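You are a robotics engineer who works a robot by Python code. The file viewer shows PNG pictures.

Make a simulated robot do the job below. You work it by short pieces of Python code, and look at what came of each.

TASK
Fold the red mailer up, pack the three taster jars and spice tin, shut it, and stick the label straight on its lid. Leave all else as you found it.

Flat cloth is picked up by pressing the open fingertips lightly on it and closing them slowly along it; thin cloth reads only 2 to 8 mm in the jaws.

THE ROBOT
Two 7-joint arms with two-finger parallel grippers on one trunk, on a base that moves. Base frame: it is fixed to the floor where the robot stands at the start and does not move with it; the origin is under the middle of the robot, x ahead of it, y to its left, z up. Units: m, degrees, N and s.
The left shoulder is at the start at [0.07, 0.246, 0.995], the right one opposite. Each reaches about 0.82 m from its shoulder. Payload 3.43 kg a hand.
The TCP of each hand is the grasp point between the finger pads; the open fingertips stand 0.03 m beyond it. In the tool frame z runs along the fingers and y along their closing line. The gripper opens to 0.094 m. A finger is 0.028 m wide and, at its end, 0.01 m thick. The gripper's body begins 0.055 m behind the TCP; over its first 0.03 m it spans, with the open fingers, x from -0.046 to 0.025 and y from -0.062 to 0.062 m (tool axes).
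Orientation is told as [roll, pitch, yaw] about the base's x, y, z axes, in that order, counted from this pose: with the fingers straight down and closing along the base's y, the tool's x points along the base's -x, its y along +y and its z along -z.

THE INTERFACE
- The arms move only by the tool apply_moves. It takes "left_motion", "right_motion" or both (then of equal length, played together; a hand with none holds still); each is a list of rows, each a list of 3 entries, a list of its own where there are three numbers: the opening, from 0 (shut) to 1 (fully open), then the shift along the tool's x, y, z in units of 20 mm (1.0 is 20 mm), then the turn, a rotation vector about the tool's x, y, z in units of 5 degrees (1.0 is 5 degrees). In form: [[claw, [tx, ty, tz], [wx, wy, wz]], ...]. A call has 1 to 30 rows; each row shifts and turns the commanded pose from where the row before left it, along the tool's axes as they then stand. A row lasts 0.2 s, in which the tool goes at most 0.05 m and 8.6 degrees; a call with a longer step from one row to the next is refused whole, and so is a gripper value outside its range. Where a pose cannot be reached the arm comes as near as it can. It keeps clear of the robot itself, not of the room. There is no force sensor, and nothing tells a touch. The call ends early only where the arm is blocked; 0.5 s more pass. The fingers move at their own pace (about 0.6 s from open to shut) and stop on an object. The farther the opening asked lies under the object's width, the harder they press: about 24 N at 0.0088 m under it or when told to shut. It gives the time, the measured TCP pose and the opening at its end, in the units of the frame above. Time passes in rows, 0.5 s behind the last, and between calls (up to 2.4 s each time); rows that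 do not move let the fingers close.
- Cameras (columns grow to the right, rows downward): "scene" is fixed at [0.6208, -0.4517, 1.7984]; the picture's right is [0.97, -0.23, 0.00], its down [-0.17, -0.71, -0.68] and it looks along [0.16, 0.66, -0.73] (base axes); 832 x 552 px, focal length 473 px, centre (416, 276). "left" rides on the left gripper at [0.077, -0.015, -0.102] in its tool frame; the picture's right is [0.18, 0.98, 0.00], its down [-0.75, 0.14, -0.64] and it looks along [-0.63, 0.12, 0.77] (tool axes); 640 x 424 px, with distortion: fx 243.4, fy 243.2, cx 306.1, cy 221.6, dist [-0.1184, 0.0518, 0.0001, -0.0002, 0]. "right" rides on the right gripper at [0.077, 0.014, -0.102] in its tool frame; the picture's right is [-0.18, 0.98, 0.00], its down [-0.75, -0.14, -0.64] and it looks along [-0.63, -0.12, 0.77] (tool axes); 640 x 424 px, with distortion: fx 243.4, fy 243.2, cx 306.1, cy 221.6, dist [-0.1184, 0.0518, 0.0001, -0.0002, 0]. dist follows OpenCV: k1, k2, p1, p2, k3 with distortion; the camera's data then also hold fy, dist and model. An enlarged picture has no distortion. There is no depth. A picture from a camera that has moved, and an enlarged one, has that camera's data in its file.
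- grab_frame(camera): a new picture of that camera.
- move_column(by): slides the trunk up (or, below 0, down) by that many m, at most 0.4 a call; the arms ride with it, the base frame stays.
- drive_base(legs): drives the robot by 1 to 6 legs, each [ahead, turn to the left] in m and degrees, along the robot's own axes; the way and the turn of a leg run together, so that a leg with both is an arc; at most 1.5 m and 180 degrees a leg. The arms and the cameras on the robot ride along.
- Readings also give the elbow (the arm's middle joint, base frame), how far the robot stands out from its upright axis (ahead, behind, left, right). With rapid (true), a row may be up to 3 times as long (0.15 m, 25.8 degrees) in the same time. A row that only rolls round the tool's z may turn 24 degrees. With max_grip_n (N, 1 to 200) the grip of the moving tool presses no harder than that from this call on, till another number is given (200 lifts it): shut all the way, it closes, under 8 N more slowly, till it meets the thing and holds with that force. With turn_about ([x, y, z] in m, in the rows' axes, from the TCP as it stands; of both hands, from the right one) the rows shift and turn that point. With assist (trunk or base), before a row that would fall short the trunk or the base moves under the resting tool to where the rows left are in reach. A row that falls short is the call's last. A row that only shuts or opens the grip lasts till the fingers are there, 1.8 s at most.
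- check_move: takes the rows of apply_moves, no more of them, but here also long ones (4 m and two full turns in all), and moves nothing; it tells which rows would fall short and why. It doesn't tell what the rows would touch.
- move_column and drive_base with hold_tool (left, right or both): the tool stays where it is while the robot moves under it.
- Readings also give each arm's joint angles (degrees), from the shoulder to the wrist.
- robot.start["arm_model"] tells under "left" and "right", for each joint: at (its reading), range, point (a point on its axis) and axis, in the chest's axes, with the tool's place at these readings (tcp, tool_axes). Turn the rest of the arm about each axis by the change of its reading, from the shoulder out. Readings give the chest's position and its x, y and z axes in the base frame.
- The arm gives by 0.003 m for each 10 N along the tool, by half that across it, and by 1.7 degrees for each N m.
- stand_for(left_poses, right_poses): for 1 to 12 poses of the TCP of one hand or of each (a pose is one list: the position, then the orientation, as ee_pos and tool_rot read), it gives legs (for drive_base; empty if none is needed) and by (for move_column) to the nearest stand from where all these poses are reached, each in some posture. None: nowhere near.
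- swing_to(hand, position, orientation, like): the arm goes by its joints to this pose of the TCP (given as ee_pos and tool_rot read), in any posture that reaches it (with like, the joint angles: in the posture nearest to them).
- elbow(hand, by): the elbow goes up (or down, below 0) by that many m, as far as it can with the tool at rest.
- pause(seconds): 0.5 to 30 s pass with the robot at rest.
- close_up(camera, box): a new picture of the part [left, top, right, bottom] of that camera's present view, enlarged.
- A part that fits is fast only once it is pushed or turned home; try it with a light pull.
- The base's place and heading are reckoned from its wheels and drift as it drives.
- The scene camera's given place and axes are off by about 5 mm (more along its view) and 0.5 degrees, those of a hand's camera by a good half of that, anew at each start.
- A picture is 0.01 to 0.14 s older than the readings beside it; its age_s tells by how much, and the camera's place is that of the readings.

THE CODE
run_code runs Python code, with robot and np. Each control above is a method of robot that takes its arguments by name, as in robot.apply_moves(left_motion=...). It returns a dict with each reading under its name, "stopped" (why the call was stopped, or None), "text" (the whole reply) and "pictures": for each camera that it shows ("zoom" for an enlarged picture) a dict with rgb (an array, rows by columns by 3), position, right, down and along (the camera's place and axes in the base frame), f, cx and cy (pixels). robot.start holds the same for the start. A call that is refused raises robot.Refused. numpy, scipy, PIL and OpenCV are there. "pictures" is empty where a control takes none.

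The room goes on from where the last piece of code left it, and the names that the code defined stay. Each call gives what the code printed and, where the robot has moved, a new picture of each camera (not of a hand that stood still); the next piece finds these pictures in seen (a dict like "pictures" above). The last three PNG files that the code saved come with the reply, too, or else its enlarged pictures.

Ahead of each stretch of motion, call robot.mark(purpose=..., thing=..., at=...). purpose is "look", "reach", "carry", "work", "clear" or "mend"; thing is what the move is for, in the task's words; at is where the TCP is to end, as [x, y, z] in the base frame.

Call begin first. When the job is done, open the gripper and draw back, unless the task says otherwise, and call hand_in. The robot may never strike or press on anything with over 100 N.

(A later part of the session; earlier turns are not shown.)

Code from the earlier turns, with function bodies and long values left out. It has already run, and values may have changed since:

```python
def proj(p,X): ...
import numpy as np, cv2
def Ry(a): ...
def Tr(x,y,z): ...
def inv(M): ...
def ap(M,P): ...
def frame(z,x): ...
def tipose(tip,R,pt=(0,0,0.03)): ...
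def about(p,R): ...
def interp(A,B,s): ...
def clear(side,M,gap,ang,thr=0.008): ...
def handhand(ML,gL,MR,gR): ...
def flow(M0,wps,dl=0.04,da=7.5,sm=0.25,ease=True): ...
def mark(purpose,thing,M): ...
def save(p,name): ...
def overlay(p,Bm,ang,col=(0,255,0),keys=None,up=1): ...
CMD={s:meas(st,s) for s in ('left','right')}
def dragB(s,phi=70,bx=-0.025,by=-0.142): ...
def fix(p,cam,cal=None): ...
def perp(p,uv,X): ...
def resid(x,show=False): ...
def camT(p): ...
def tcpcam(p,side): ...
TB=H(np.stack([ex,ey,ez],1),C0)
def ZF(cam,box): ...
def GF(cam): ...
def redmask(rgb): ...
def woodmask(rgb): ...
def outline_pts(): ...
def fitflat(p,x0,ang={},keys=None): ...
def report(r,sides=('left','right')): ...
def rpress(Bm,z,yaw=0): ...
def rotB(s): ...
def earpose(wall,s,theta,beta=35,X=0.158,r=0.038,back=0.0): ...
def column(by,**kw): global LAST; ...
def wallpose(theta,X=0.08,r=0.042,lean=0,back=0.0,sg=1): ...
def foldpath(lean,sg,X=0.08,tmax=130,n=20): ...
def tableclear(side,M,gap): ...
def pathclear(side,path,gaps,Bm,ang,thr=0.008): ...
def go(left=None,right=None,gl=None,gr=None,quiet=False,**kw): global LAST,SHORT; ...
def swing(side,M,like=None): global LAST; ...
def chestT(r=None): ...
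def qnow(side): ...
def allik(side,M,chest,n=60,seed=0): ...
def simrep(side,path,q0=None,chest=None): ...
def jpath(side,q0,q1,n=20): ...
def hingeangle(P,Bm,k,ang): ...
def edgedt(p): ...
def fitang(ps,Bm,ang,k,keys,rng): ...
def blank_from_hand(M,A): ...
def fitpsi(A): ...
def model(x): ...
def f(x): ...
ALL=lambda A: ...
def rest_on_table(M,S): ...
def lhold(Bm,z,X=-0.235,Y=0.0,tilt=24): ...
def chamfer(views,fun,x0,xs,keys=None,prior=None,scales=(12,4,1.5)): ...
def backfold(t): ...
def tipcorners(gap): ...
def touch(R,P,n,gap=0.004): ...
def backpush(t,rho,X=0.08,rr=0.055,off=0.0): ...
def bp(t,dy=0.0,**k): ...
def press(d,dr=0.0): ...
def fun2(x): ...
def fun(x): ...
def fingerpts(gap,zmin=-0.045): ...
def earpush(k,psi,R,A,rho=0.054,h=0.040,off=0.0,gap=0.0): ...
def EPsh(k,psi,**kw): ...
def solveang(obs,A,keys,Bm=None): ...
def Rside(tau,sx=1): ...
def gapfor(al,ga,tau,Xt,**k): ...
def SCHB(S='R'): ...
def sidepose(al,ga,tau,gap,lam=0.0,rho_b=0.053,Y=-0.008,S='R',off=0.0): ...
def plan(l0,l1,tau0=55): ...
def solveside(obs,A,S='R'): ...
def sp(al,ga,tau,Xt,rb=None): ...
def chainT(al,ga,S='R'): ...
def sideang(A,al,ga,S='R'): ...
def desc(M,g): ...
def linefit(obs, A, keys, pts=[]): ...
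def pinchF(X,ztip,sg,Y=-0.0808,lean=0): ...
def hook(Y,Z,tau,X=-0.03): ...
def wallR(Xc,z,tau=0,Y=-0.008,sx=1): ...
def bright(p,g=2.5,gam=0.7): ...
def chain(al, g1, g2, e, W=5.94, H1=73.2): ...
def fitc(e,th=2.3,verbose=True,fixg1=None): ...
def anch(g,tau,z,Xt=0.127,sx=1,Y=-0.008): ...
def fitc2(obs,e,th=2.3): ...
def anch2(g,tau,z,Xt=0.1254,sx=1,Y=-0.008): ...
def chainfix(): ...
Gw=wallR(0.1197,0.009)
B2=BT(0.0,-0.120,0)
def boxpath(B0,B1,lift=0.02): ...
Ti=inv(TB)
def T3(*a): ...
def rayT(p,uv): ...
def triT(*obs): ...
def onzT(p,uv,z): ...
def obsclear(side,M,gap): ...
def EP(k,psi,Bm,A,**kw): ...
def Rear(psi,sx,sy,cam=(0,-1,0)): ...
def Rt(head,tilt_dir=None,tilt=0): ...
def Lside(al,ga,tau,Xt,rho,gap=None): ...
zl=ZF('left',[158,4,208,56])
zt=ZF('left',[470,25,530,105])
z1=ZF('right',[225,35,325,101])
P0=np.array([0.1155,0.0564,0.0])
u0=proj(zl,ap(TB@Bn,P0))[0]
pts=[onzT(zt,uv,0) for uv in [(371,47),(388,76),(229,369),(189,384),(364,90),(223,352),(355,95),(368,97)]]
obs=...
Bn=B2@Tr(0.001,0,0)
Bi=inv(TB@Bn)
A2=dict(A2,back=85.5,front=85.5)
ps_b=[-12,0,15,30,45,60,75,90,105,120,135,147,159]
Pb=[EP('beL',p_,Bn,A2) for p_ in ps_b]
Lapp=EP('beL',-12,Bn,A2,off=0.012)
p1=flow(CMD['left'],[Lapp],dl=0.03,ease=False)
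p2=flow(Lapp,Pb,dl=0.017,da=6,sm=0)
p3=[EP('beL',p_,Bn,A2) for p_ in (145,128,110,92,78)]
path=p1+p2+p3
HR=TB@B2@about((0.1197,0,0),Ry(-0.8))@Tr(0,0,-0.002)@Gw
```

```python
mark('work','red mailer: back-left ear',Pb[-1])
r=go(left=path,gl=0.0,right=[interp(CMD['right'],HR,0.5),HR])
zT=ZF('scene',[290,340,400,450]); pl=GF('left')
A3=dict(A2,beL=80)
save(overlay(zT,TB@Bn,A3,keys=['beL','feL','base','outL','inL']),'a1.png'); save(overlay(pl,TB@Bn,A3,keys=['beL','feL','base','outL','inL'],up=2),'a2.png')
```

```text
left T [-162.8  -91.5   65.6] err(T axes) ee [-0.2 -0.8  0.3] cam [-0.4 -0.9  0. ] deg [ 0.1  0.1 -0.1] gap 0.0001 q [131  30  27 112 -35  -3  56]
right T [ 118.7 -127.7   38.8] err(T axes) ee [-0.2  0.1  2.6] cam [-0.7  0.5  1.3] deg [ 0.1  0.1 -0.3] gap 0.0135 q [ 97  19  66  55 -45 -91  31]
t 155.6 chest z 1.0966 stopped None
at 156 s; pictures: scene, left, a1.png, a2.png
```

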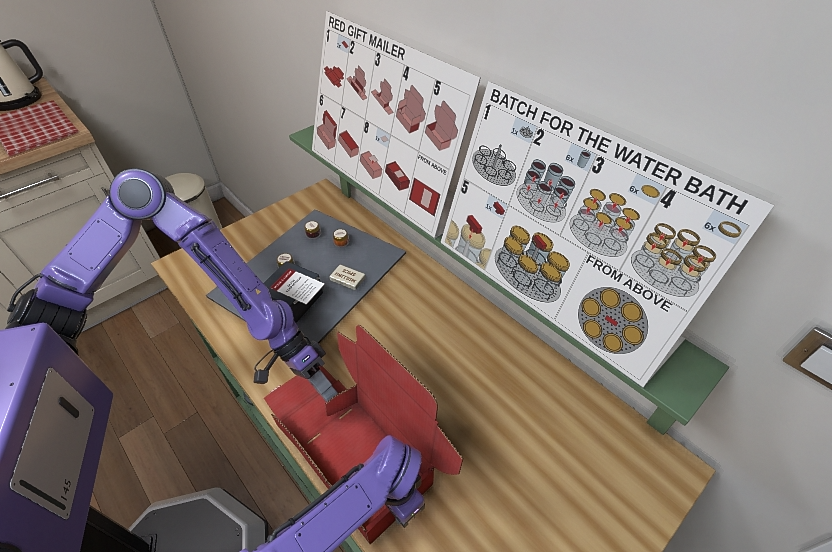

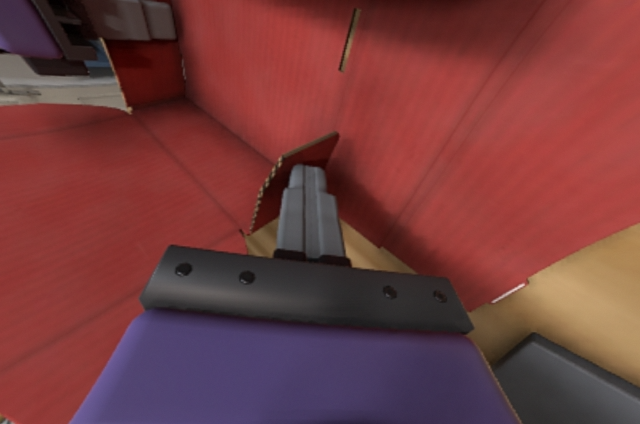

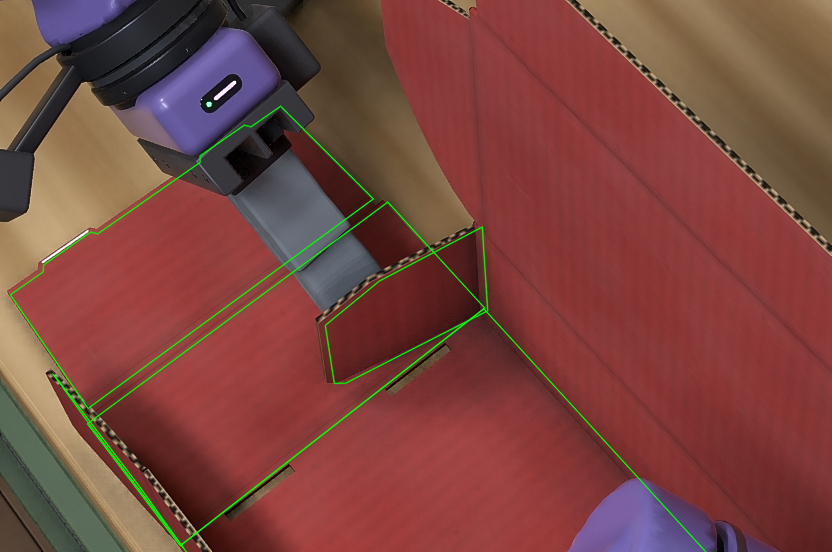

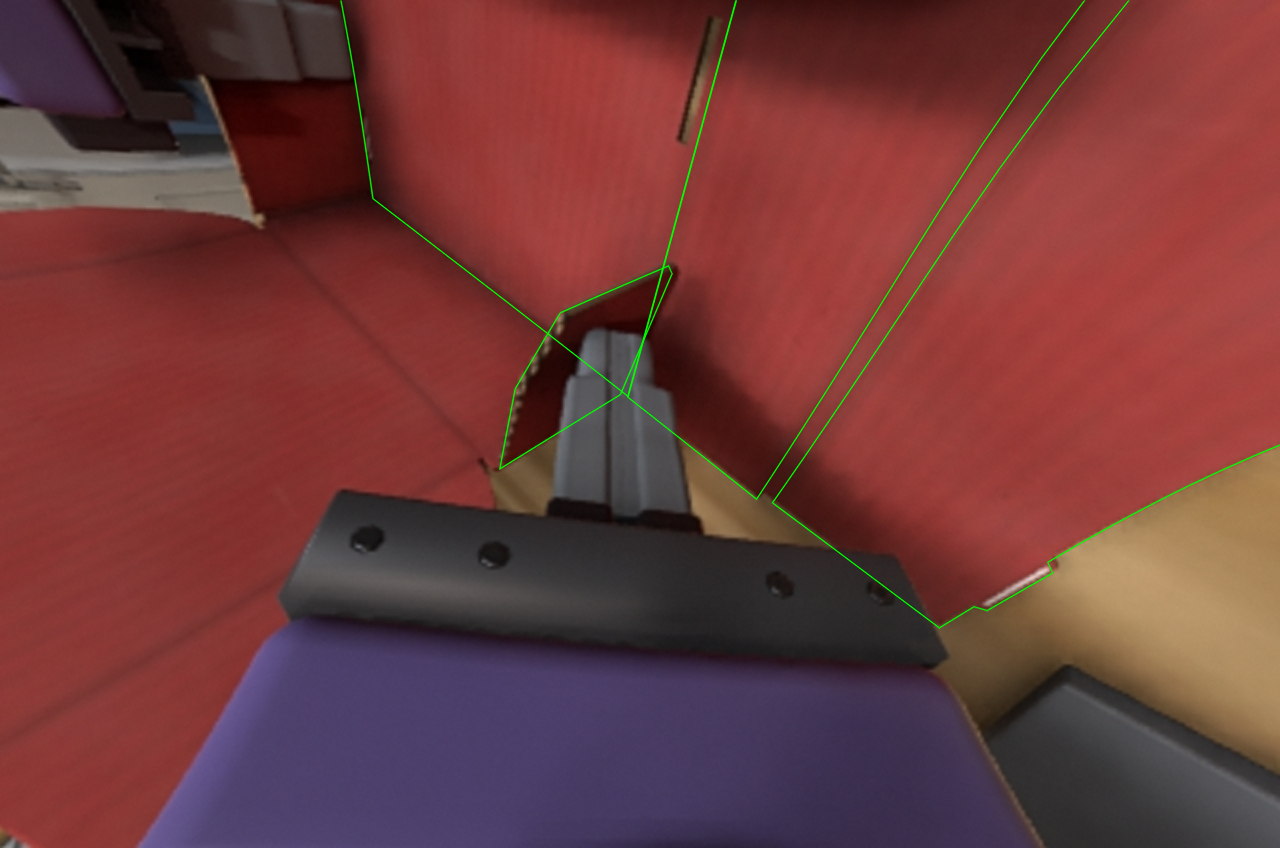

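```python
A3=dict(A2,beL=78,feL=0)
Fapp=EP('feL',0,Bn,A3,off=0.010); Fb=Bi@Fapp; Cb=Bi@CMD['left']
w1=interp(Cb,Fb,0.25); w1=tipose((-0.160,0.0,0.07),w1[:3,:3]); w2=interp(Cb,Fb,0.6); w2=tipose((-0.180,-0.06,0.092),w2[:3,:3]); w3=interp(Cb,Fb,0.9); w3=tipose((-0.178,-0.112,0.088),w3[:3,:3])
path=flow(CMD['left'],[TB@Bn@m for m in (w1,w2,w3,Fb)],dl=0.035,da=8,sm=0.12)
print(len(path)); pathclear('left',path,0.0,Bn,A3,0.008); simrep('left',path)
mark('reach','red mailer: front-left ear',Fapp)
r=go(left=path)
zT=ZF('scene',[270,340,400,450]); pl=GF('left')
save(overlay(zT,TB@Bn,A3,keys=['beL','feL','base','outL','inL']),'a1.png'); save(overlay(pl,TB@Bn,A3,keys=['beL','feL','base','outL','inL','front'],up=2),'a2.png')
```

```text
8
  row 0 [('tip-', 'beL', 5.0)] table 0.0466 tip+
left sim err 0.0001 margin [ 16  19 114  24 132 121  86] end [147  -4  32 113 -10 -42  86] max step 8.0
left T [-174.5 -232.    68.2] err(T axes) ee [-0.3 -1.1  1.1] cam [-0.7 -2.3  0. ] deg [-0.2 -0.   0. ] gap 0.0001 q [147  -3  33 114 -12 -43  88]
t 157.8 chest z 1.0937 stopped None
at 158 s; pictures: scene, left, a1.png, a2.png
```

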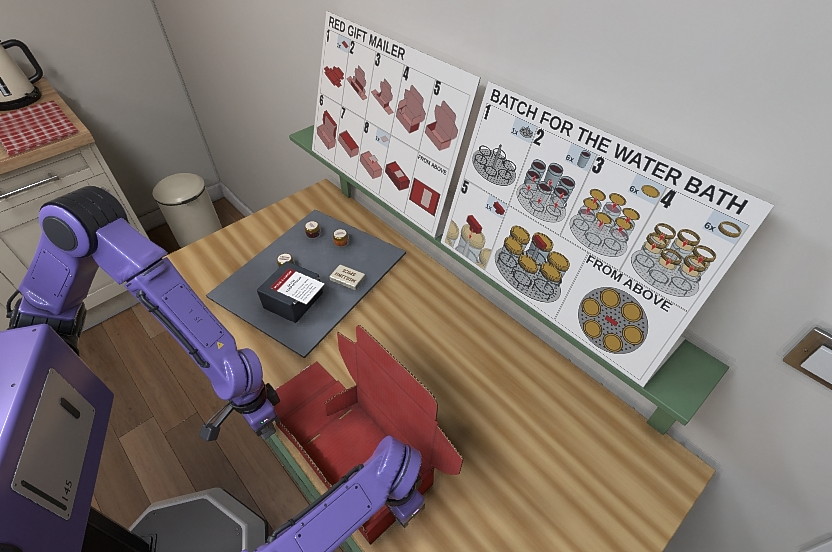

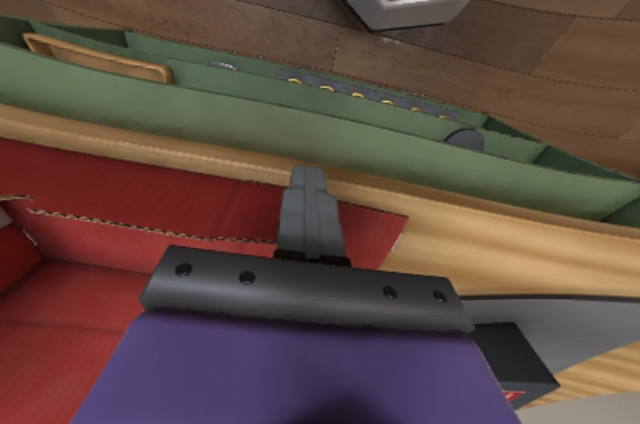

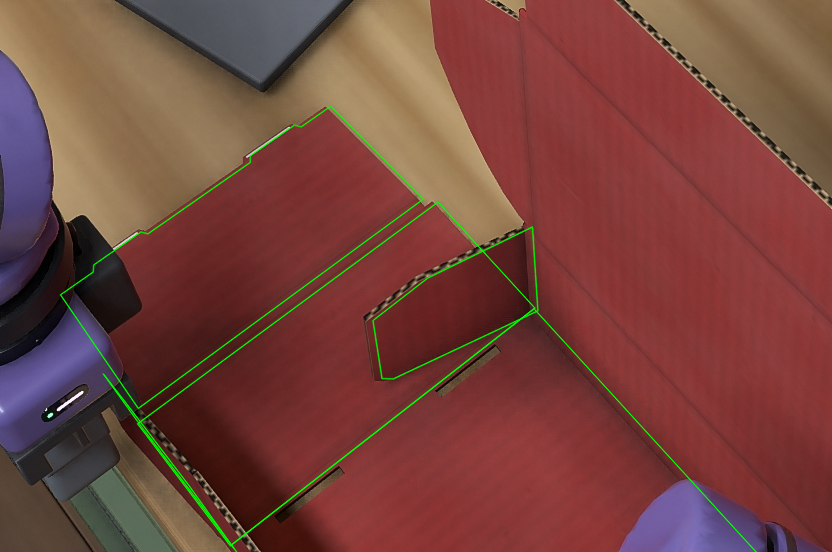

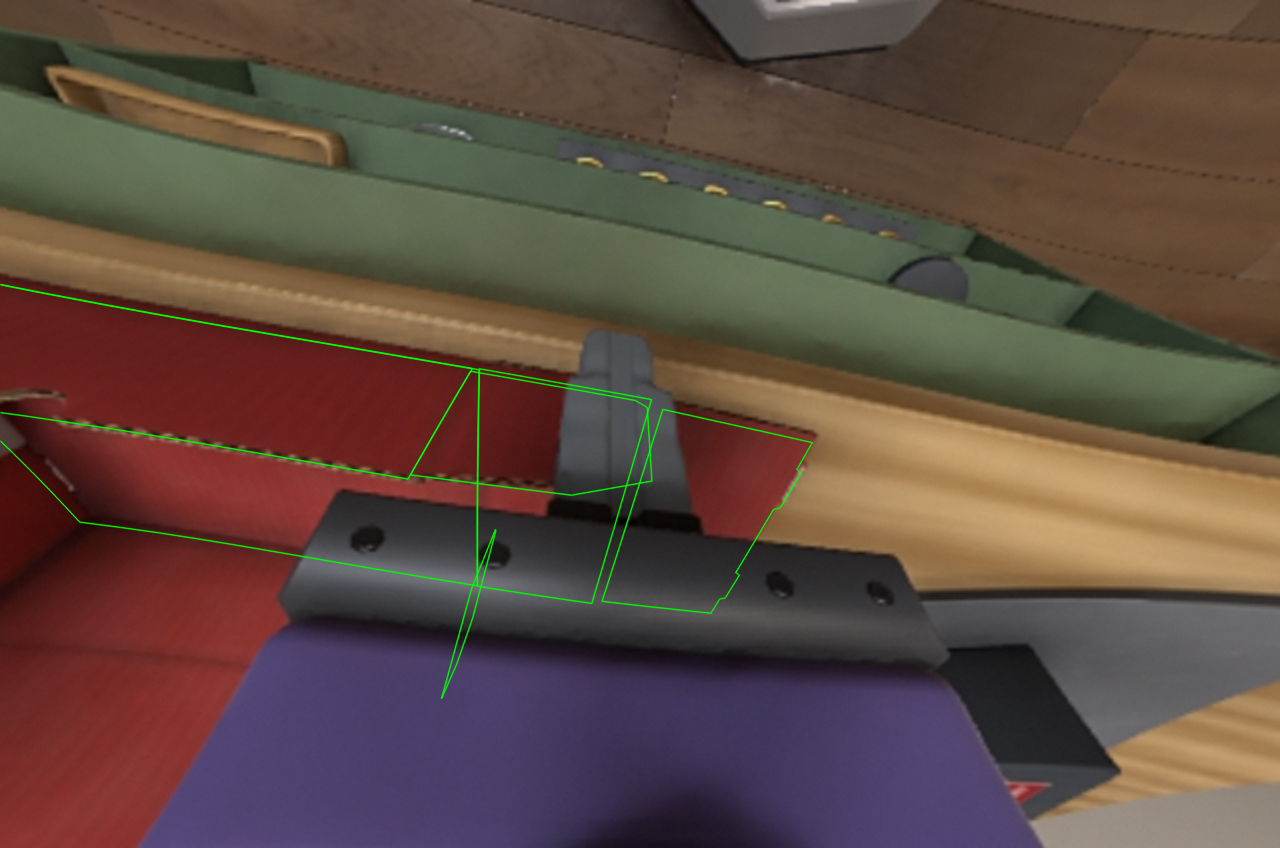

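```python
ps_f=[0,15,30,45,60,75,90,105,120,135,147,157,163]
Pf=[EP('feL',p_,Bn,A3) for p_ in ps_f]
p2=flow(CMD['left'],Pf,dl=0.017,da=6,sm=0)
p3=[Pf[-1]]*2+[EP('feL',p_,Bn,A3) for p_ in (150,132,114,96,82,74)]
path=p2+p3; print(len(path)); simrep('left',path)
for p_ in (60,75,90,120,163): print(p_,[(a,b,float(c)) for a,b,c in clear('left',Bi@EP('feL',p_,Bn,A3),0.0,dict(A3,feL=p_),0.012) if b!='feL'])
mark('work','red mailer: front-left ear',Pf[-1])
r=go(left=path)
zT=ZF('scene',[270,340,400,450]); pl=GF('left'); A3=dict(A3,feL=84)
save(overlay(zT,TB@Bn,A3,keys=['beL','feL','base','outL','inL']),'a1.png'); save(overlay(pl,TB@Bn,A3,keys=['beL','feL','base','outL','inL','front'],up=2),'a2.png')
```

```text
20
left sim err 0.0001 margin [ 24  21 112  31 151 108  85] end [137   5  30 100 -12 -48  79] max step 4.0
60 []
75 []
90 []
120 []
163 []
left T [-151.9 -153.8   74.5] err(T axes) ee [-0.1  0.2  1.5] cam [-0.2 -0.7  1. ] deg [ 0.1 -0.3 -0.2] gap 0.0001 q [137   6  31 100 -13 -48  79]
t 162.3 chest z 1.0934 stopped None
at 162 s; pictures: scene, left, a1.png, a2.png
```

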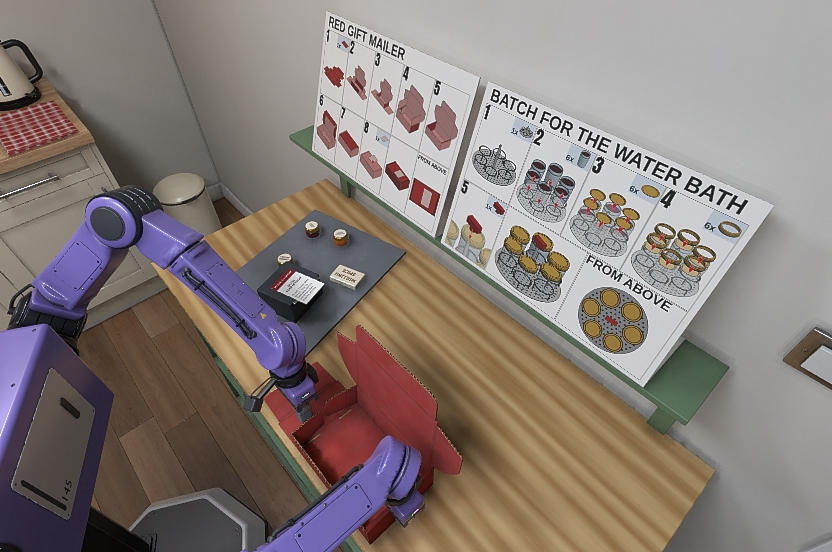

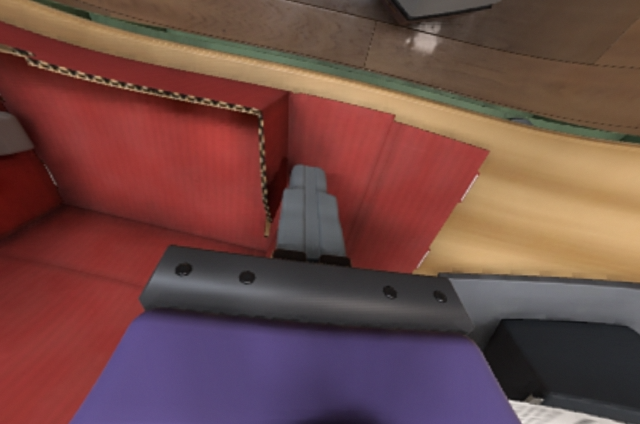

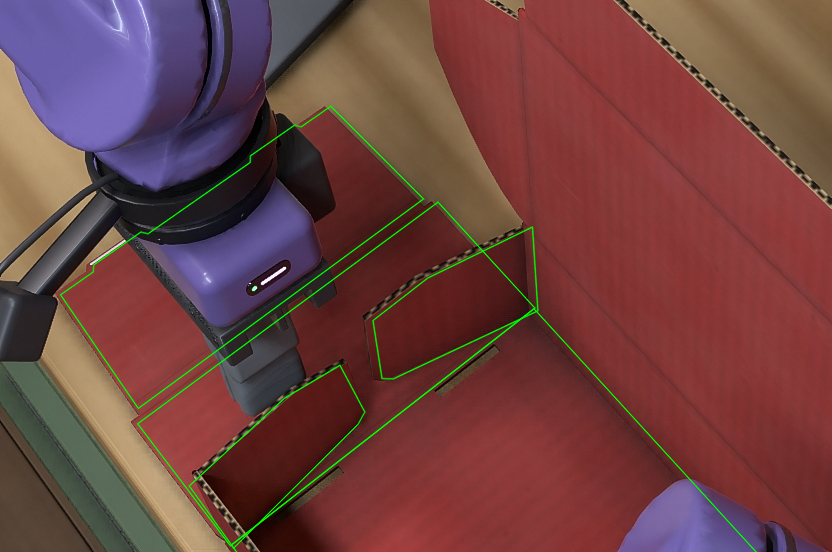

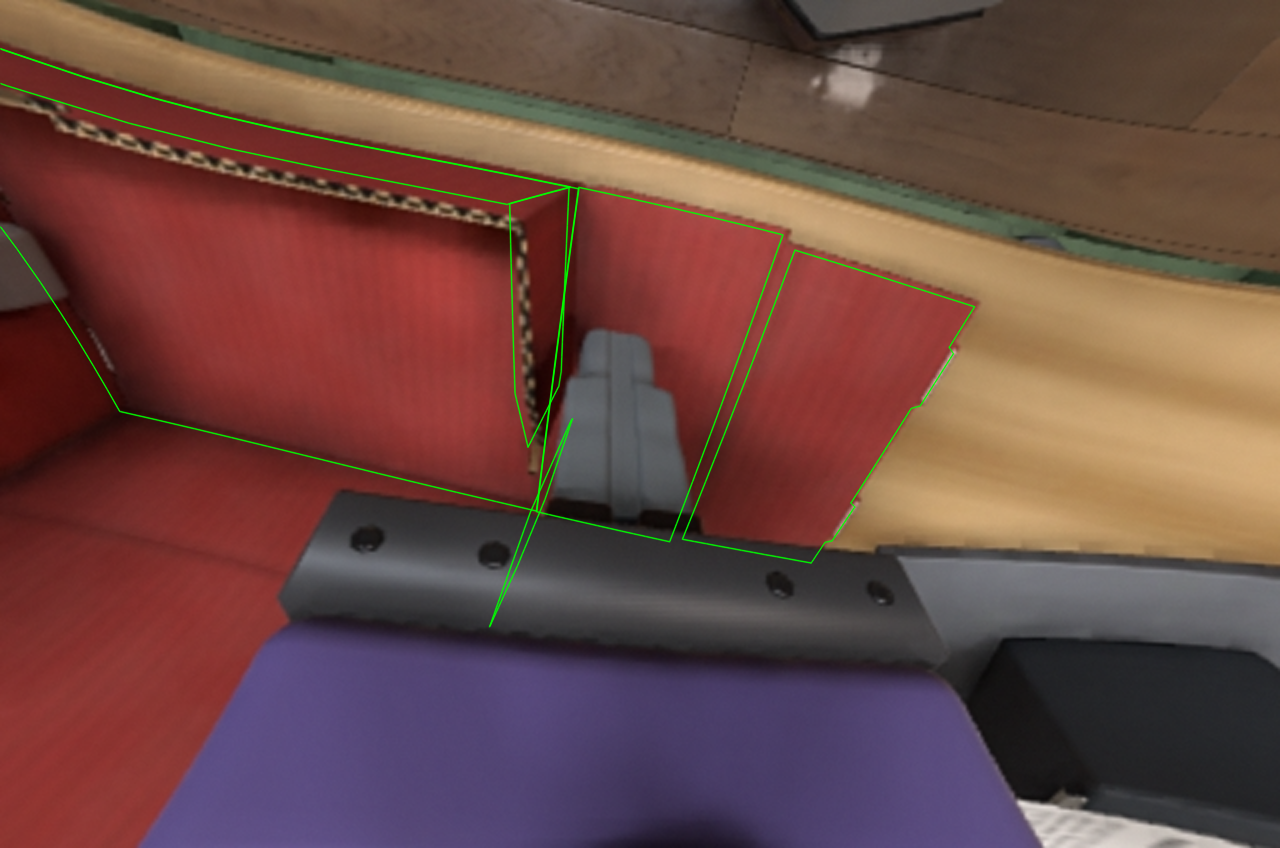

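```python
A3=dict(A3,front=88.5,feL=84,beL=78,lid=1.5)
def EPb(psi,**kw):
    R=frame((np.interp(psi,[78,165],[0.22,0.30]),np.interp(psi,[78,165],[0.12,0.48]),-0.9),(0,-1,0))
    return TB@Bn@earpush('beL',psi,R,A3,**kw)
pb=[EPb(78,off=0.008)]+[EPb(p_) for p_ in (90,105,120,135,147,157,165)]
for p_,m in zip((78,90,105,120,135,147,157,165),pb): print(p_,[(a,b,float(c)) for a,b,c in clear('left',Bi@m,0.0,dict(A3,beL=p_),0.014) if b!='beL'],handhand(m,0,CMD['right'],0.013))
p2=flow(CMD['left'],pb,dl=0.02,da=6,sm=0.05)
p3=[pb[-1]]*2+[EPb(p_) for p_ in (152,134,116,98,84,76)]
path=p2+p3; print(len(path)); simrep('left',path); pathclear('left',p2[:4],0.0,Bn,A3,0.004)
```

```text
78 [('upper', 'duL', 9.4)] (np.float64(0.175), 'body', 'body')
90 [] (np.float64(0.1543), 'body', 'body')
105 [] (np.float64(0.1419), 'body', 'body')
120 [] (np.float64(0.1295), 'body', 'body')
135 [] (np.float64(0.1168), 'body', 'body')
147 [] (np.float64(0.1072), 'body', 'body')
157 [] (np.float64(0.1003), 'body', 'body')
165 [] (np.float64(0.0957), 'body', 'body')
17
left sim err 0.0001 margin [ 29   1 117  44 138 117  79] end [137   6  25  99 -22 -36  77] max step 7.0
at 162 s; pictures: none, as the robot has not moved
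```

```python
def Btilt(b): return Bn@about((0.1238,0,-0.0023),Ry(b))
ent=TB@Btilt(6)@sidepose(0,0,46,0.0,rho_b=0.057,S='L')
pre=TB@Tr(-0.030,0,-0.004)@Ti@ent
print(np.round(ap(Bi@ent,[(0,-0.01,0.03),(0,0.01,0.03)])*1000,1),np.round(ap(Bi@pre,[(0,-0.01,0.03),(0,0.01,0.03)])*1000,1))
w1=TB@Bn@tipose((-0.215,0.0,0.042),Rside(24,-1)); w2=TB@Bn@tipose((-0.285,-0.008,0.036),Rside(36,-1))
p4=flow(path[-1],[w1,w2,pre],dl=0.035,da=8,sm=0.1)
Q=simrep('left',path+p4); pathclear('left',p4,0.0,Bn,A3,0.008); print(min(obsclear('left',m,0) for m in p4), np.round(Q[-len(p4):]).astype(int))
mark('work','red mailer: back-left ear',pb[-1])
r=go(left=path)
if not SHORT:
    mark('reach','red mailer: left side flap',pre)
    r=go(left=p4)
zT=ZF('scene',[270,340,400,450]); pl=GF('left'); A3=dict(A3,beL=85)
save(overlay(zT,TB@Bn,A3,keys=['beL','feL','base','outL','inL']),'a1.png'); save(overlay(pl,TB@Bn,A3,keys=['beL','feL','base','outL','inL','front'],up=2),'a2.png')
```

```text
[[-261.7   -8.    28.3]
 [-277.    -8.    15.4]] [[-291.7   -8.    24.3]
 [-307.    -8.    11.4]]
left sim err 0.0001 margin [ 19   1 117  16 123 117  79] end [151  59   4 128 -41 -19  46] max step 11.0
(0.028, 'upper', 'disp') [[138  10  25 102 -24 -34  75]
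 [140  17  24 109 -26 -30  71]
 [142  26  22 115 -28 -27  66]
 [145  34  18 121 -31 -23  61]
 [148  44  13 126 -35 -21  56]
 [151  54   6 128 -39 -20  50]
 [151  59   4 128 -41 -19  46]]
left T [-154.1  -91.6   71.1] err(T axes) ee [-1.6 -1.5 -0.1] cam [-1.1 -2.  -2.5] deg [ 0.1 -0.  -0.1] gap 0.0001 q [133  14  32  99 -38 -42  90]
t 166.7 chest z 1.0941 stopped None
left T [-317.4 -128.3   40.8] err(T axes) ee [ 0.2 -0.1 -0.2] cam [ 0.3 -0.4 -0. ] deg [-0.1  0.   0. ] gap 0.0001 q [149  67   9 128 -56 -26  60]
t 168.7 chest z 1.0936 stopped None
at 169 s; pictures: scene, left, a1.png, a2.png
```

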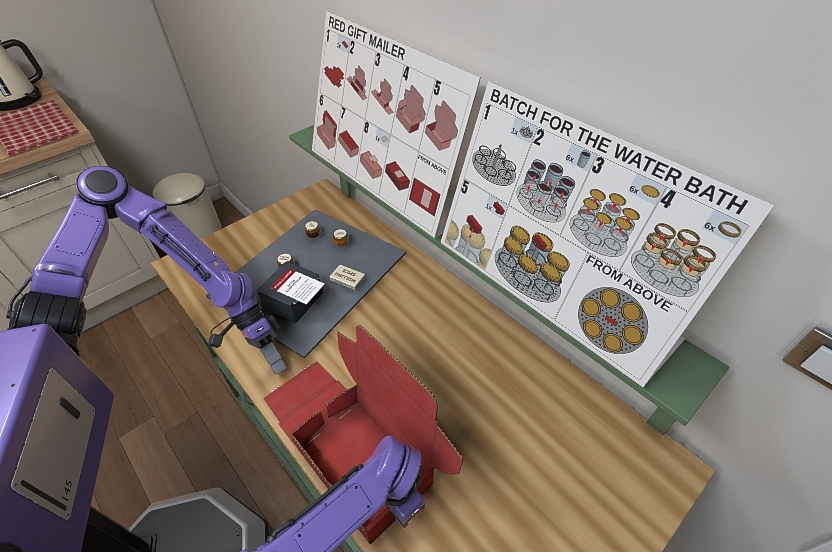

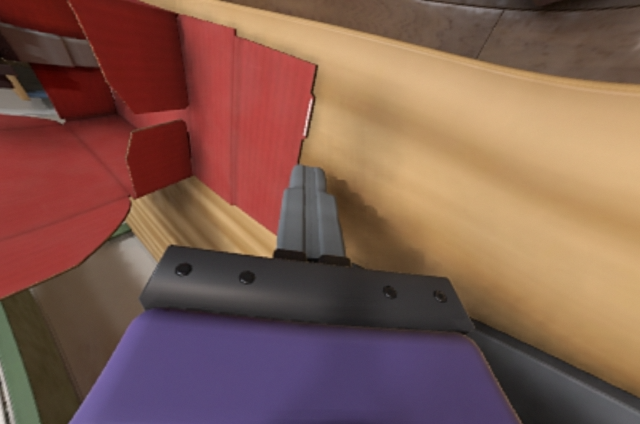

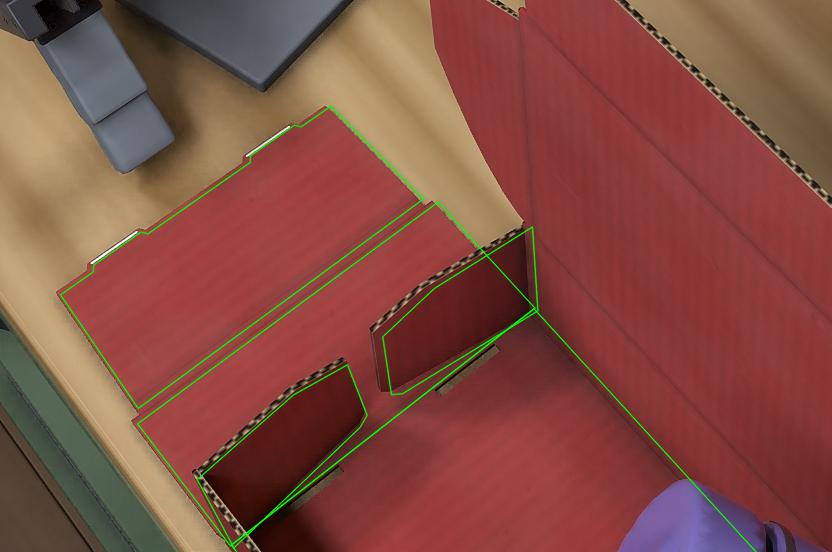

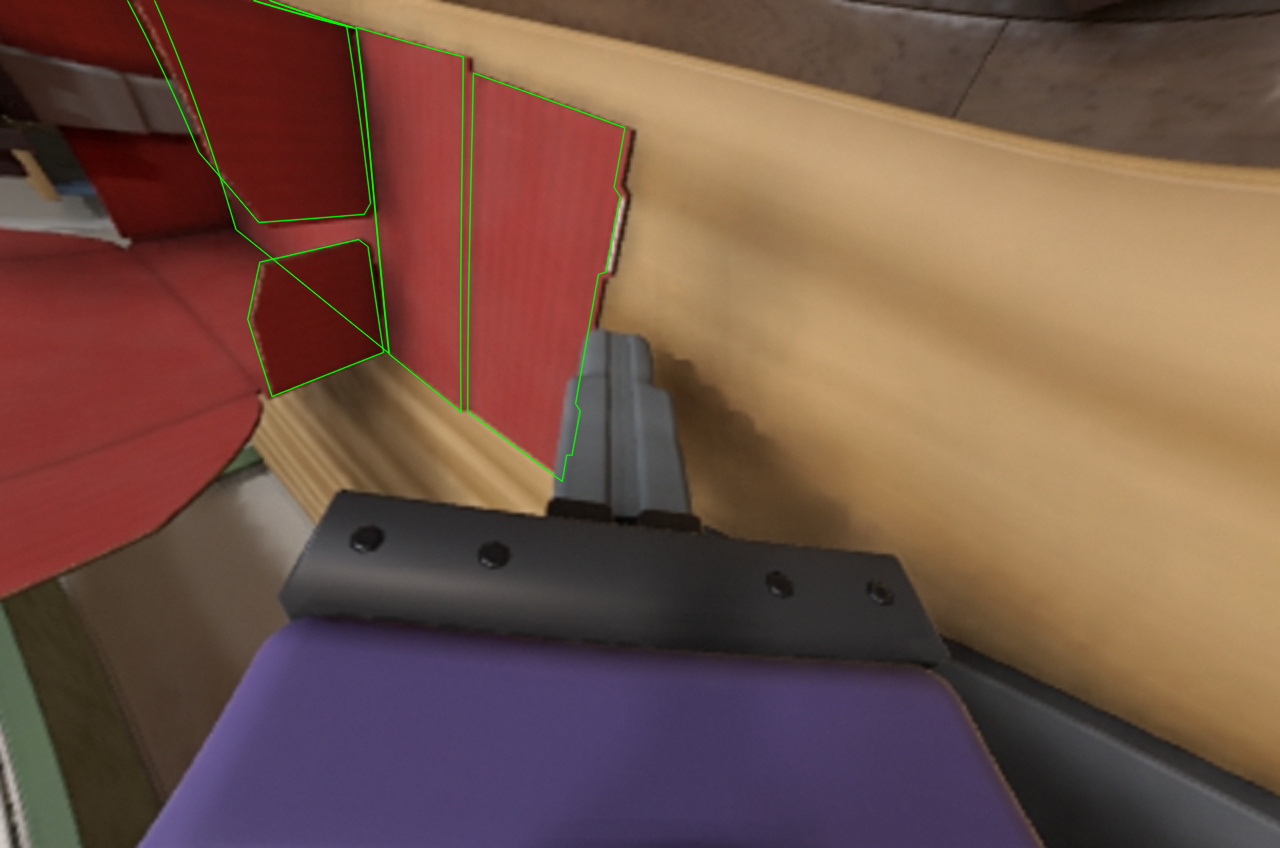

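```python
Bn=B2@Tr(-0.0005,0,0); Bi=inv(TB@Bn)
def Rtilt(b): return TB@B2@about((0.1238,0,-0.0023),Ry(b))@Tr(0,0,-0.001)@Gw
HR=TB@B2@about((0.1197,0,0),Ry(-1.2))@Tr(0,0,-0.0025)@Gw
def Lp(b,al,ga,tw,gap=0.0,rho=0.057,off=0.0): return TB@Btilt(b)@sidepose(al,ga,tw+b,gap,rho_b=rho,S='L',off=off)
ent=Lp(6,0,0,40); e1=TB@Tr(-0.016,0,-0.006)@Ti@ent; e2=TB@Tr(0.0,0,-0.005)@Ti@ent
L=[CMD['left']]*3+[e1,e2]; R_=[Rtilt(1.5),Rtilt(4.5),Rtilt(6.2),Rtilt(6.2),Rtilt(6.2)]; g=[0]*5
rows=[(5.5,3,1,40,0),(3.8,9,2.5,40,0),(1.8,16,4.5,40,0),(0,23,7,39.5,0),(0,31,9.5,38.5,0),(0,40,12,37,0.004),(0,49,14.5,35.5,0.010)]
for b,al,ga,tw,gp in rows:
    L.append(Lp(b,al,ga,tw,gp)); g.append(gp/0.094); R_.append(Rtilt(b) if b>0 else HR)
simrep('left',L); simrep('right',R_)
for m,gg in zip(L,g): print(np.round(ap(Bi@m,(0,-gg*0.047-0.01,0.03))*1000),round(float(tableclear('left',m,gg*0.094)[0]),3),obsclear('left',m,0)[0],end=' | ')
mark('work','red mailer: raise the left side wall',L[-1])
r=go(left=L,gl=g,right=R_)
A=sideang(A3,49,14.5,'L')
zT=ZF('scene',[270,340,400,450]); pl=GF('left')
save(overlay(zT,TB@Bn,A,keys=['beL','feL','base','outL','inL']),'a1.png'); save(overlay(pl,TB@Bn,A,keys=['beL','feL','base','outL','inL','front'],up=2),'a2.png')
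```

```text
left sim err 0.0001 margin [ 21  70 119  16 108 133  98] end [146  47  28 123 -42 -31  74] max step 5.0
right sim err 0.0002 margin [ 73  42  78  47 119  70 141] end [ 97  19  65  55 -45 -91  31] max step 3.0
[-290.   -8.   24.] 0.013 0.028 | [-290.   -8.   24.] 0.013 0.028 | [-290.   -8.   24.] 0.013 0.028 | [-278.   -8.   22.] 0.011 0.031 | [-262.   -8.   23.] 0.012 0.036 | [-261.   -8.   34.] 0.023 0.039 | [-259.   -8.   40.] 0.029 0.041 | [-255.   -8.   46.] 0.035 0.044 | [-249.   -8.   54.] 0.043 0.05 | [-237.   -8.   75.] 0.064 0.069 | [-220.   -8.   95.] 0.082 0.091 | [-201.   -8.  110.] 0.095 0.109 | left T [-232.4 -127.6  125.3] err(T axes) ee [-1.9  0.8 -1. ] cam [-1.   0.1 -0.8] deg [-0.1 -0.   0. ] gap 0.0099 q [146  47  28 123 -41 -31  74]
right T [ 118.9 -127.7   39. ] err(T axes) ee [ 0.2 -0.9  3.3] cam [-0.1  1.1  1.9] deg [ 0.3  0.5 -0.1] gap 0.0135 q [ 98  19  65  55 -44 -91  30]
t 171.8 chest z 1.0932 stopped None
at 172 s; pictures: scene, left, a1.png, a2.png
```

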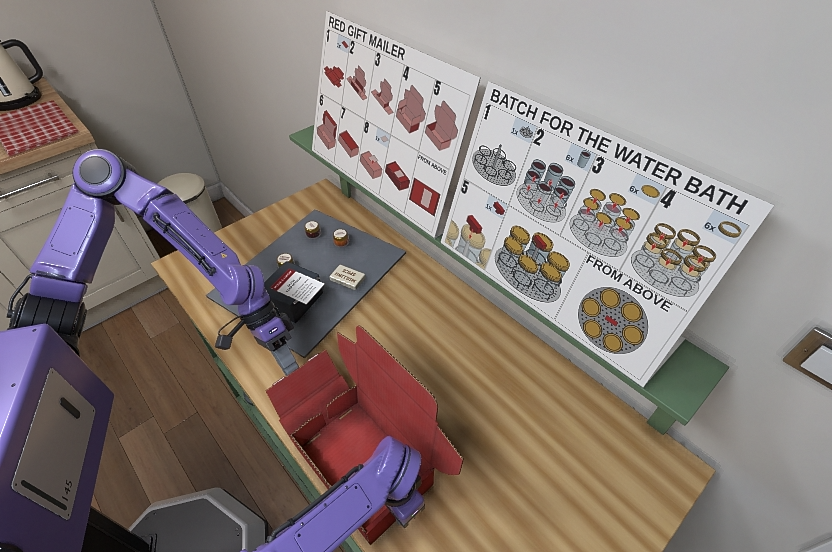

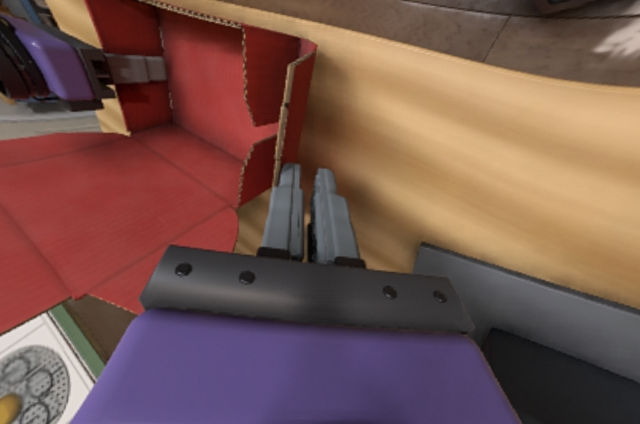

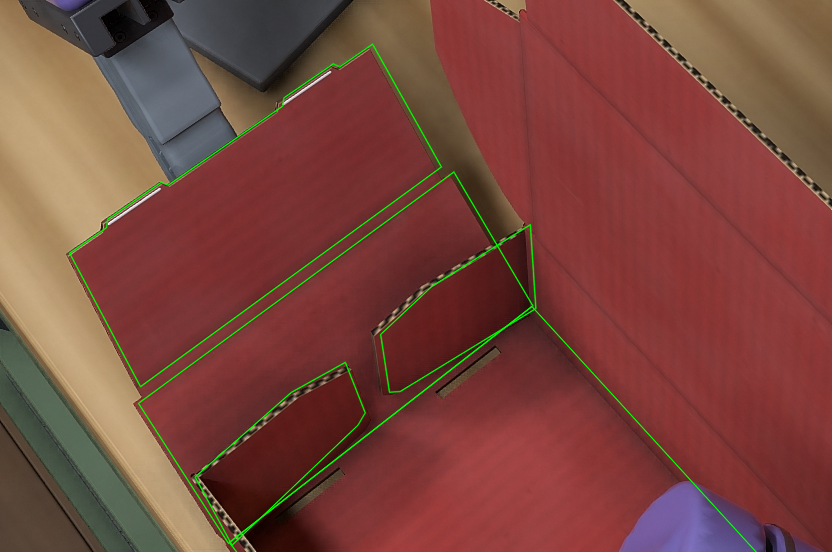

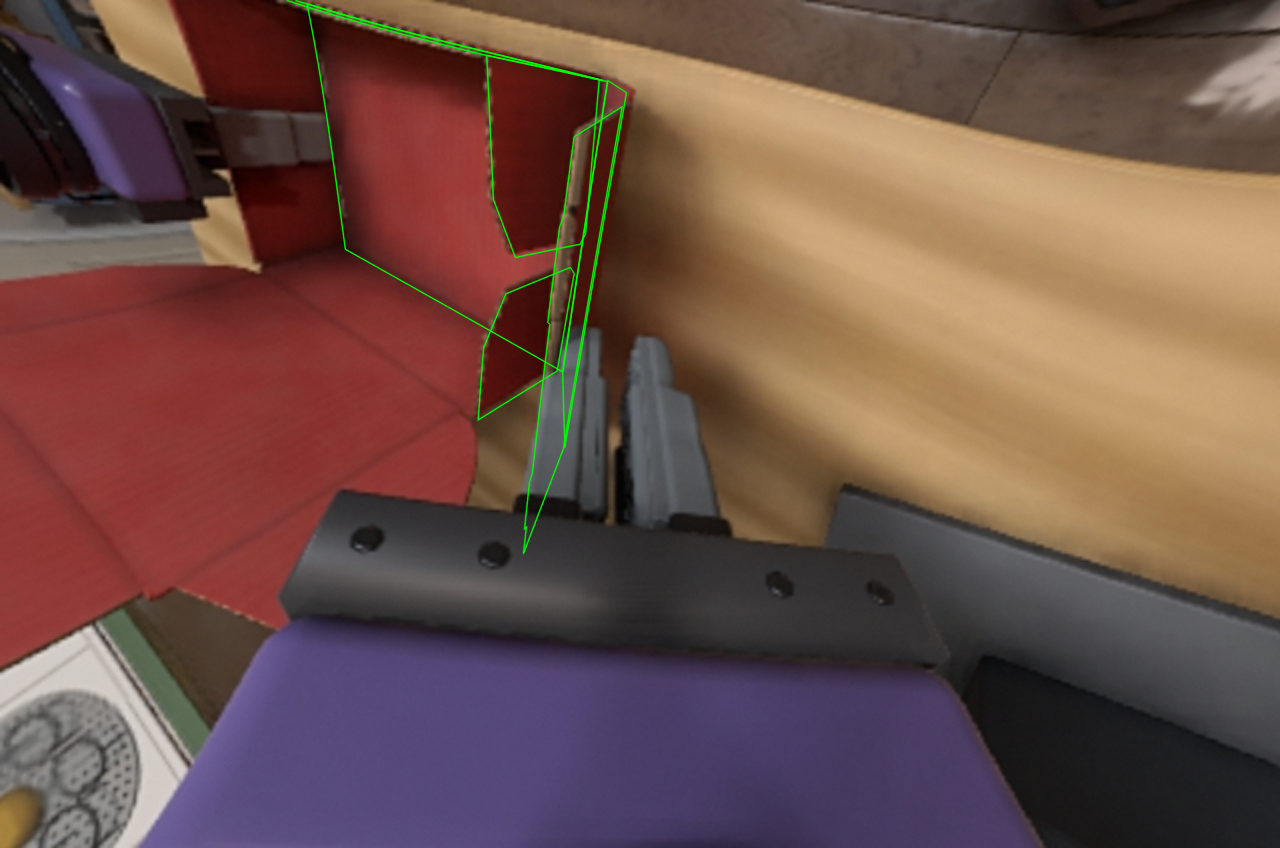

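```python
SL=[(59,17,33,None,0.057,0.018),(69,20,31,None,0.057,0.028),(79,23,29,None,0.057,0.038),(88,27,27,None,0.057,0.047),(91,37,26,None,0.057,0.055),(91,48,25,None,0.056,0.062),(91,59,23,None,0.056,0.066),(91,70,21,0.134,0.055,None),(91,81,19,0.130,0.047,None),(90.5,92,16,0.1275,0.048,None)]
PL=[Lside(*s) for s in SL]
L=[TB@Bn@m for m,g in PL]; g=[g/0.094 for m,g in PL]
Q=simrep('left',L)
for (M,gg),s in zip(PL,SL): print(s[:2],round(gg*1000),np.round(ap(M,(0,-gg/2-0.01,0.03))*1000),np.round(ap(M,(0,-gg/2,0.03))*1000),np.round(ap(M,(0,gg/2,0.03))*1000))
mark('work','red mailer: roll the left side wall',L[-1])
r=go(left=L,gl=g)
A=sideang(A3,90.5,90,'L')
zT=ZF('scene',[270,340,400,450]); pl=GF('left')
save(overlay(zT,TB@Bn,A,keys=['beL','feL','outL','inL','strL']),'a1.png'); save(overlay(pl,TB@Bn,A,keys=['outL','inL','strL','front'],up=2),'a2.png')
```

```text
left sim err 0.0000 margin [ 25  34 107  25 127 116  85] end [130  11  39  93 -26 -48  87] max step 5.0
(59, 17) 18 [-178.   -8.  123.] [-186.   -8.  118.] [-201.   -8.  108.]
(69, 20) 28 [-152.   -8.  131.] [-161.   -8.  126.] [-185.   -8.  112.]
(79, 23) 38 [-126.   -8.  134.] [-135.   -8.  129.] [-168.   -8.  111.]
(88, 27) 47 [-101.   -8.  131.] [-110.   -8.  127.] [-152.   -8.  105.]
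(91, 37) 55 [-85.  -8. 124.] [-94.  -8. 120.] [-143.   -8.   96.]
(91, 48) 62 [-76.  -8. 116.] [-86.  -8. 112.] [-142.   -8.   85.]
(91, 59) 66 [-69.  -8. 107.] [-78.  -8. 103.] [-139.   -8.   77.]
(91, 70) 74 [-55.  -8.  99.] [-65.  -8.  96.] [-134.   -8.   69.]
(91, 81) 64 [-60.  -8.  87.] [-69.  -8.  83.] [-130.   -8.   63.]
(90.5, 92) 62 [-58.  -8.  77.] [-68.  -8.  74.] [-128.   -8.   57.]
left T [-107.2 -129.8   94.5] err(T axes) ee [-0.6 -1.5  0.6] cam [-0.7 -1.9  0.1] deg [-0.1  0.   0. ] gap 0.0619 q [130  11  39  93 -26 -48  87]
t 174.5 chest z 1.094 stopped None
at 175 s; pictures: scene, left, a1.png, a2.png
```

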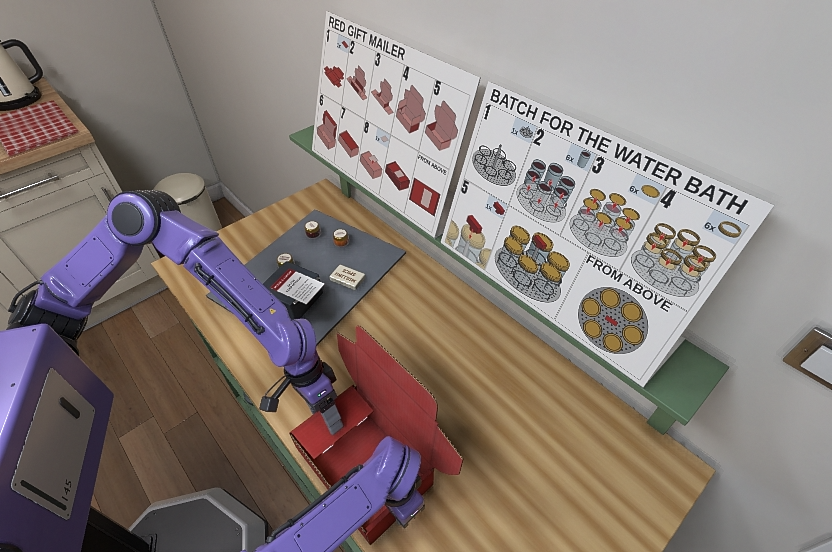

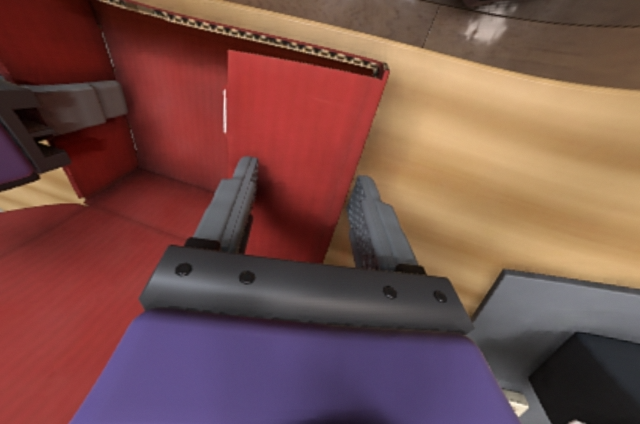

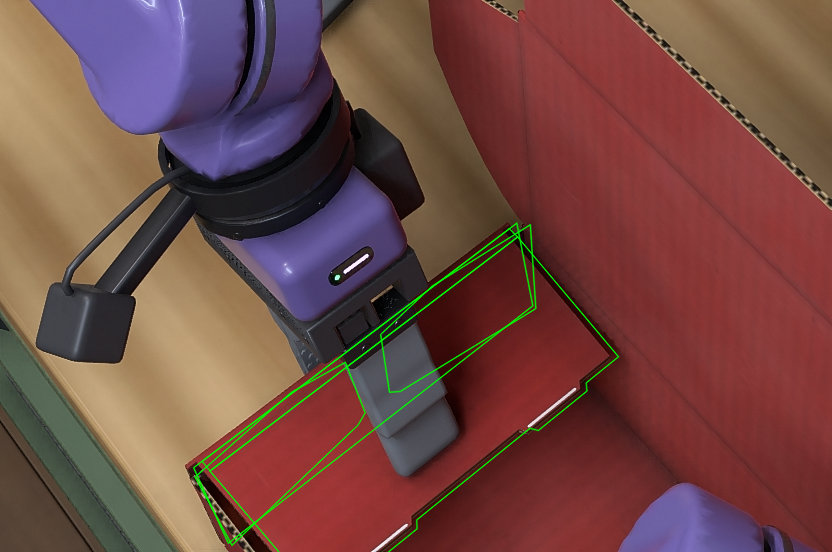

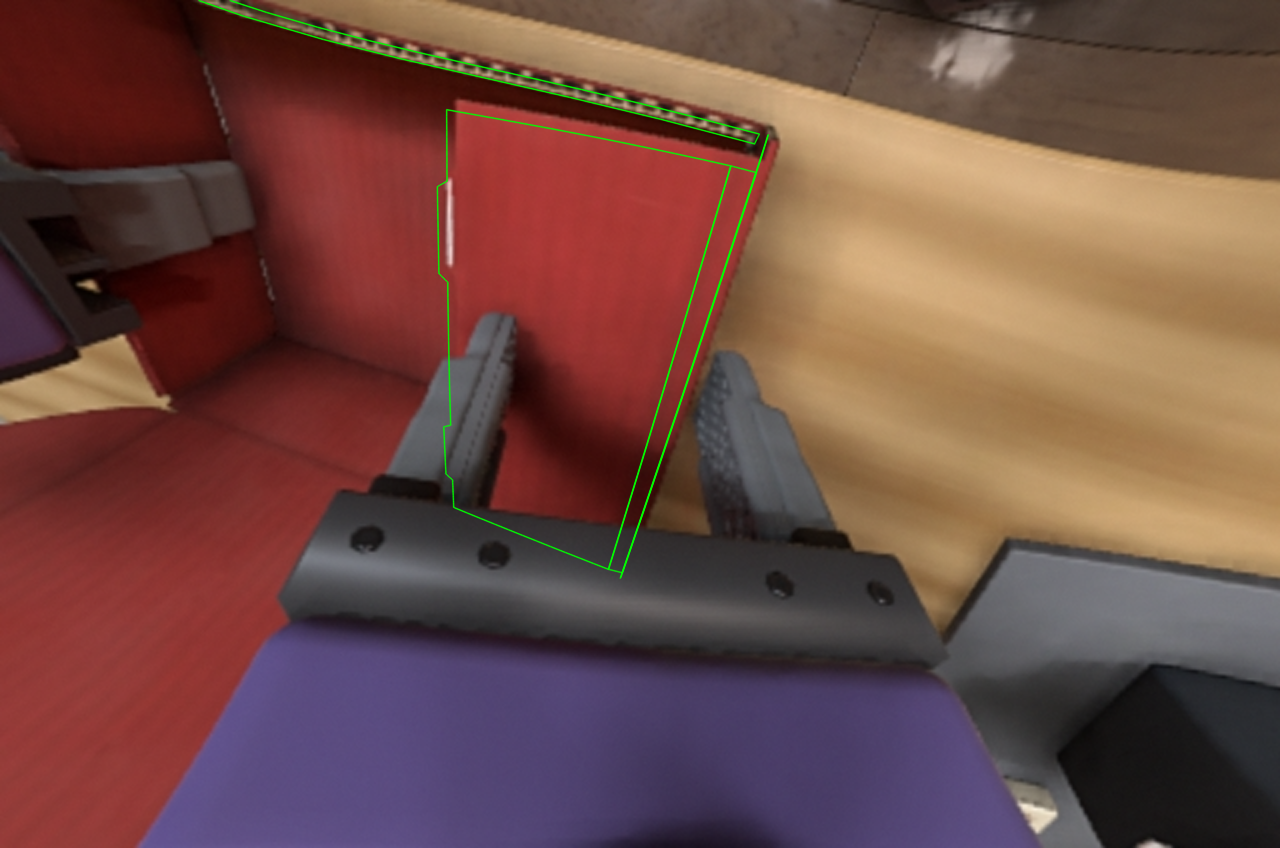

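```python
zc=ZF('left',[330,40,410,93]); save(bright(zc,1.8),'a3.png')
SL=[(90,104,13,0.1272,0.049,None),(90,116,10,0.127,0.052,None),(90,127,6,0.127,0.055,None),(90,138,2,0.127,0.058,None),(90,147,-1.5,0.1283,0.061,None),(90,155,-4.5,0.1316,0.063,None)]
PL=[Lside(*s) for s in SL]
L=[TB@Bn@m for m,g in PL]; g=[g/0.094 for m,g in PL]
Q=simrep('left',L)
for (M,gg),s in zip(PL,SL): print(s[:2],round(gg*1000),np.round(ap(M,(0,-gg/2-0.01,0.03))*1000),np.round(ap(M,(0,-gg/2,0.03))*1000),np.round(ap(M,(0,gg/2,0.03))*1000))
mark('work','red mailer: roll the left side wall',L[-1])
r=go(left=L,gl=g)
zc=ZF('left',[280,20,440,126]); save(bright(zc,1.8),'a1.png')
zT=ZF('scene',[280,380,380,450]); save(bright(zT,1.8),'a2.png')
```

```text
left sim err 0.0000 margin [ 41  20 108  53 139  93  78] end [122  -3  36  77 -17 -71  94] max step 5.0
(90, 104) 60 [-59.  -8.  66.] [-69.  -8.  63.] [-127.   -8.   50.]
(90, 116) 59 [-59.  -8.  54.] [-69.  -8.  52.] [-127.   -8.   42.]
(90, 127) 56 [-62.  -8.  43.] [-71.  -8.  42.] [-127.   -8.   36.]
(90, 138) 51 [-66.  -8.  32.] [-76.  -8.  31.] [-127.   -8.   30.]
(90, 147) 47 [-72.  -8.  23.] [-82.  -8.  23.] [-128.   -8.   24.]
(90, 155) 44 [-78.  -8.  16.] [-88.  -8.  17.] [-132.   -8.   20.]
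left T [-107.8 -129.    49.2] err(T axes) ee [ 0.9 -0.7  0.9] cam [-0.4 -1.1  0.6] deg [-0.2 -0.1 -0.1] gap 0.0441 q [122  -2  37  77 -18 -71  95]
t 176.3 chest z 1.0933 stopped None
at 176 s; pictures: scene, left, a3.png, a1.png, a2.png
```

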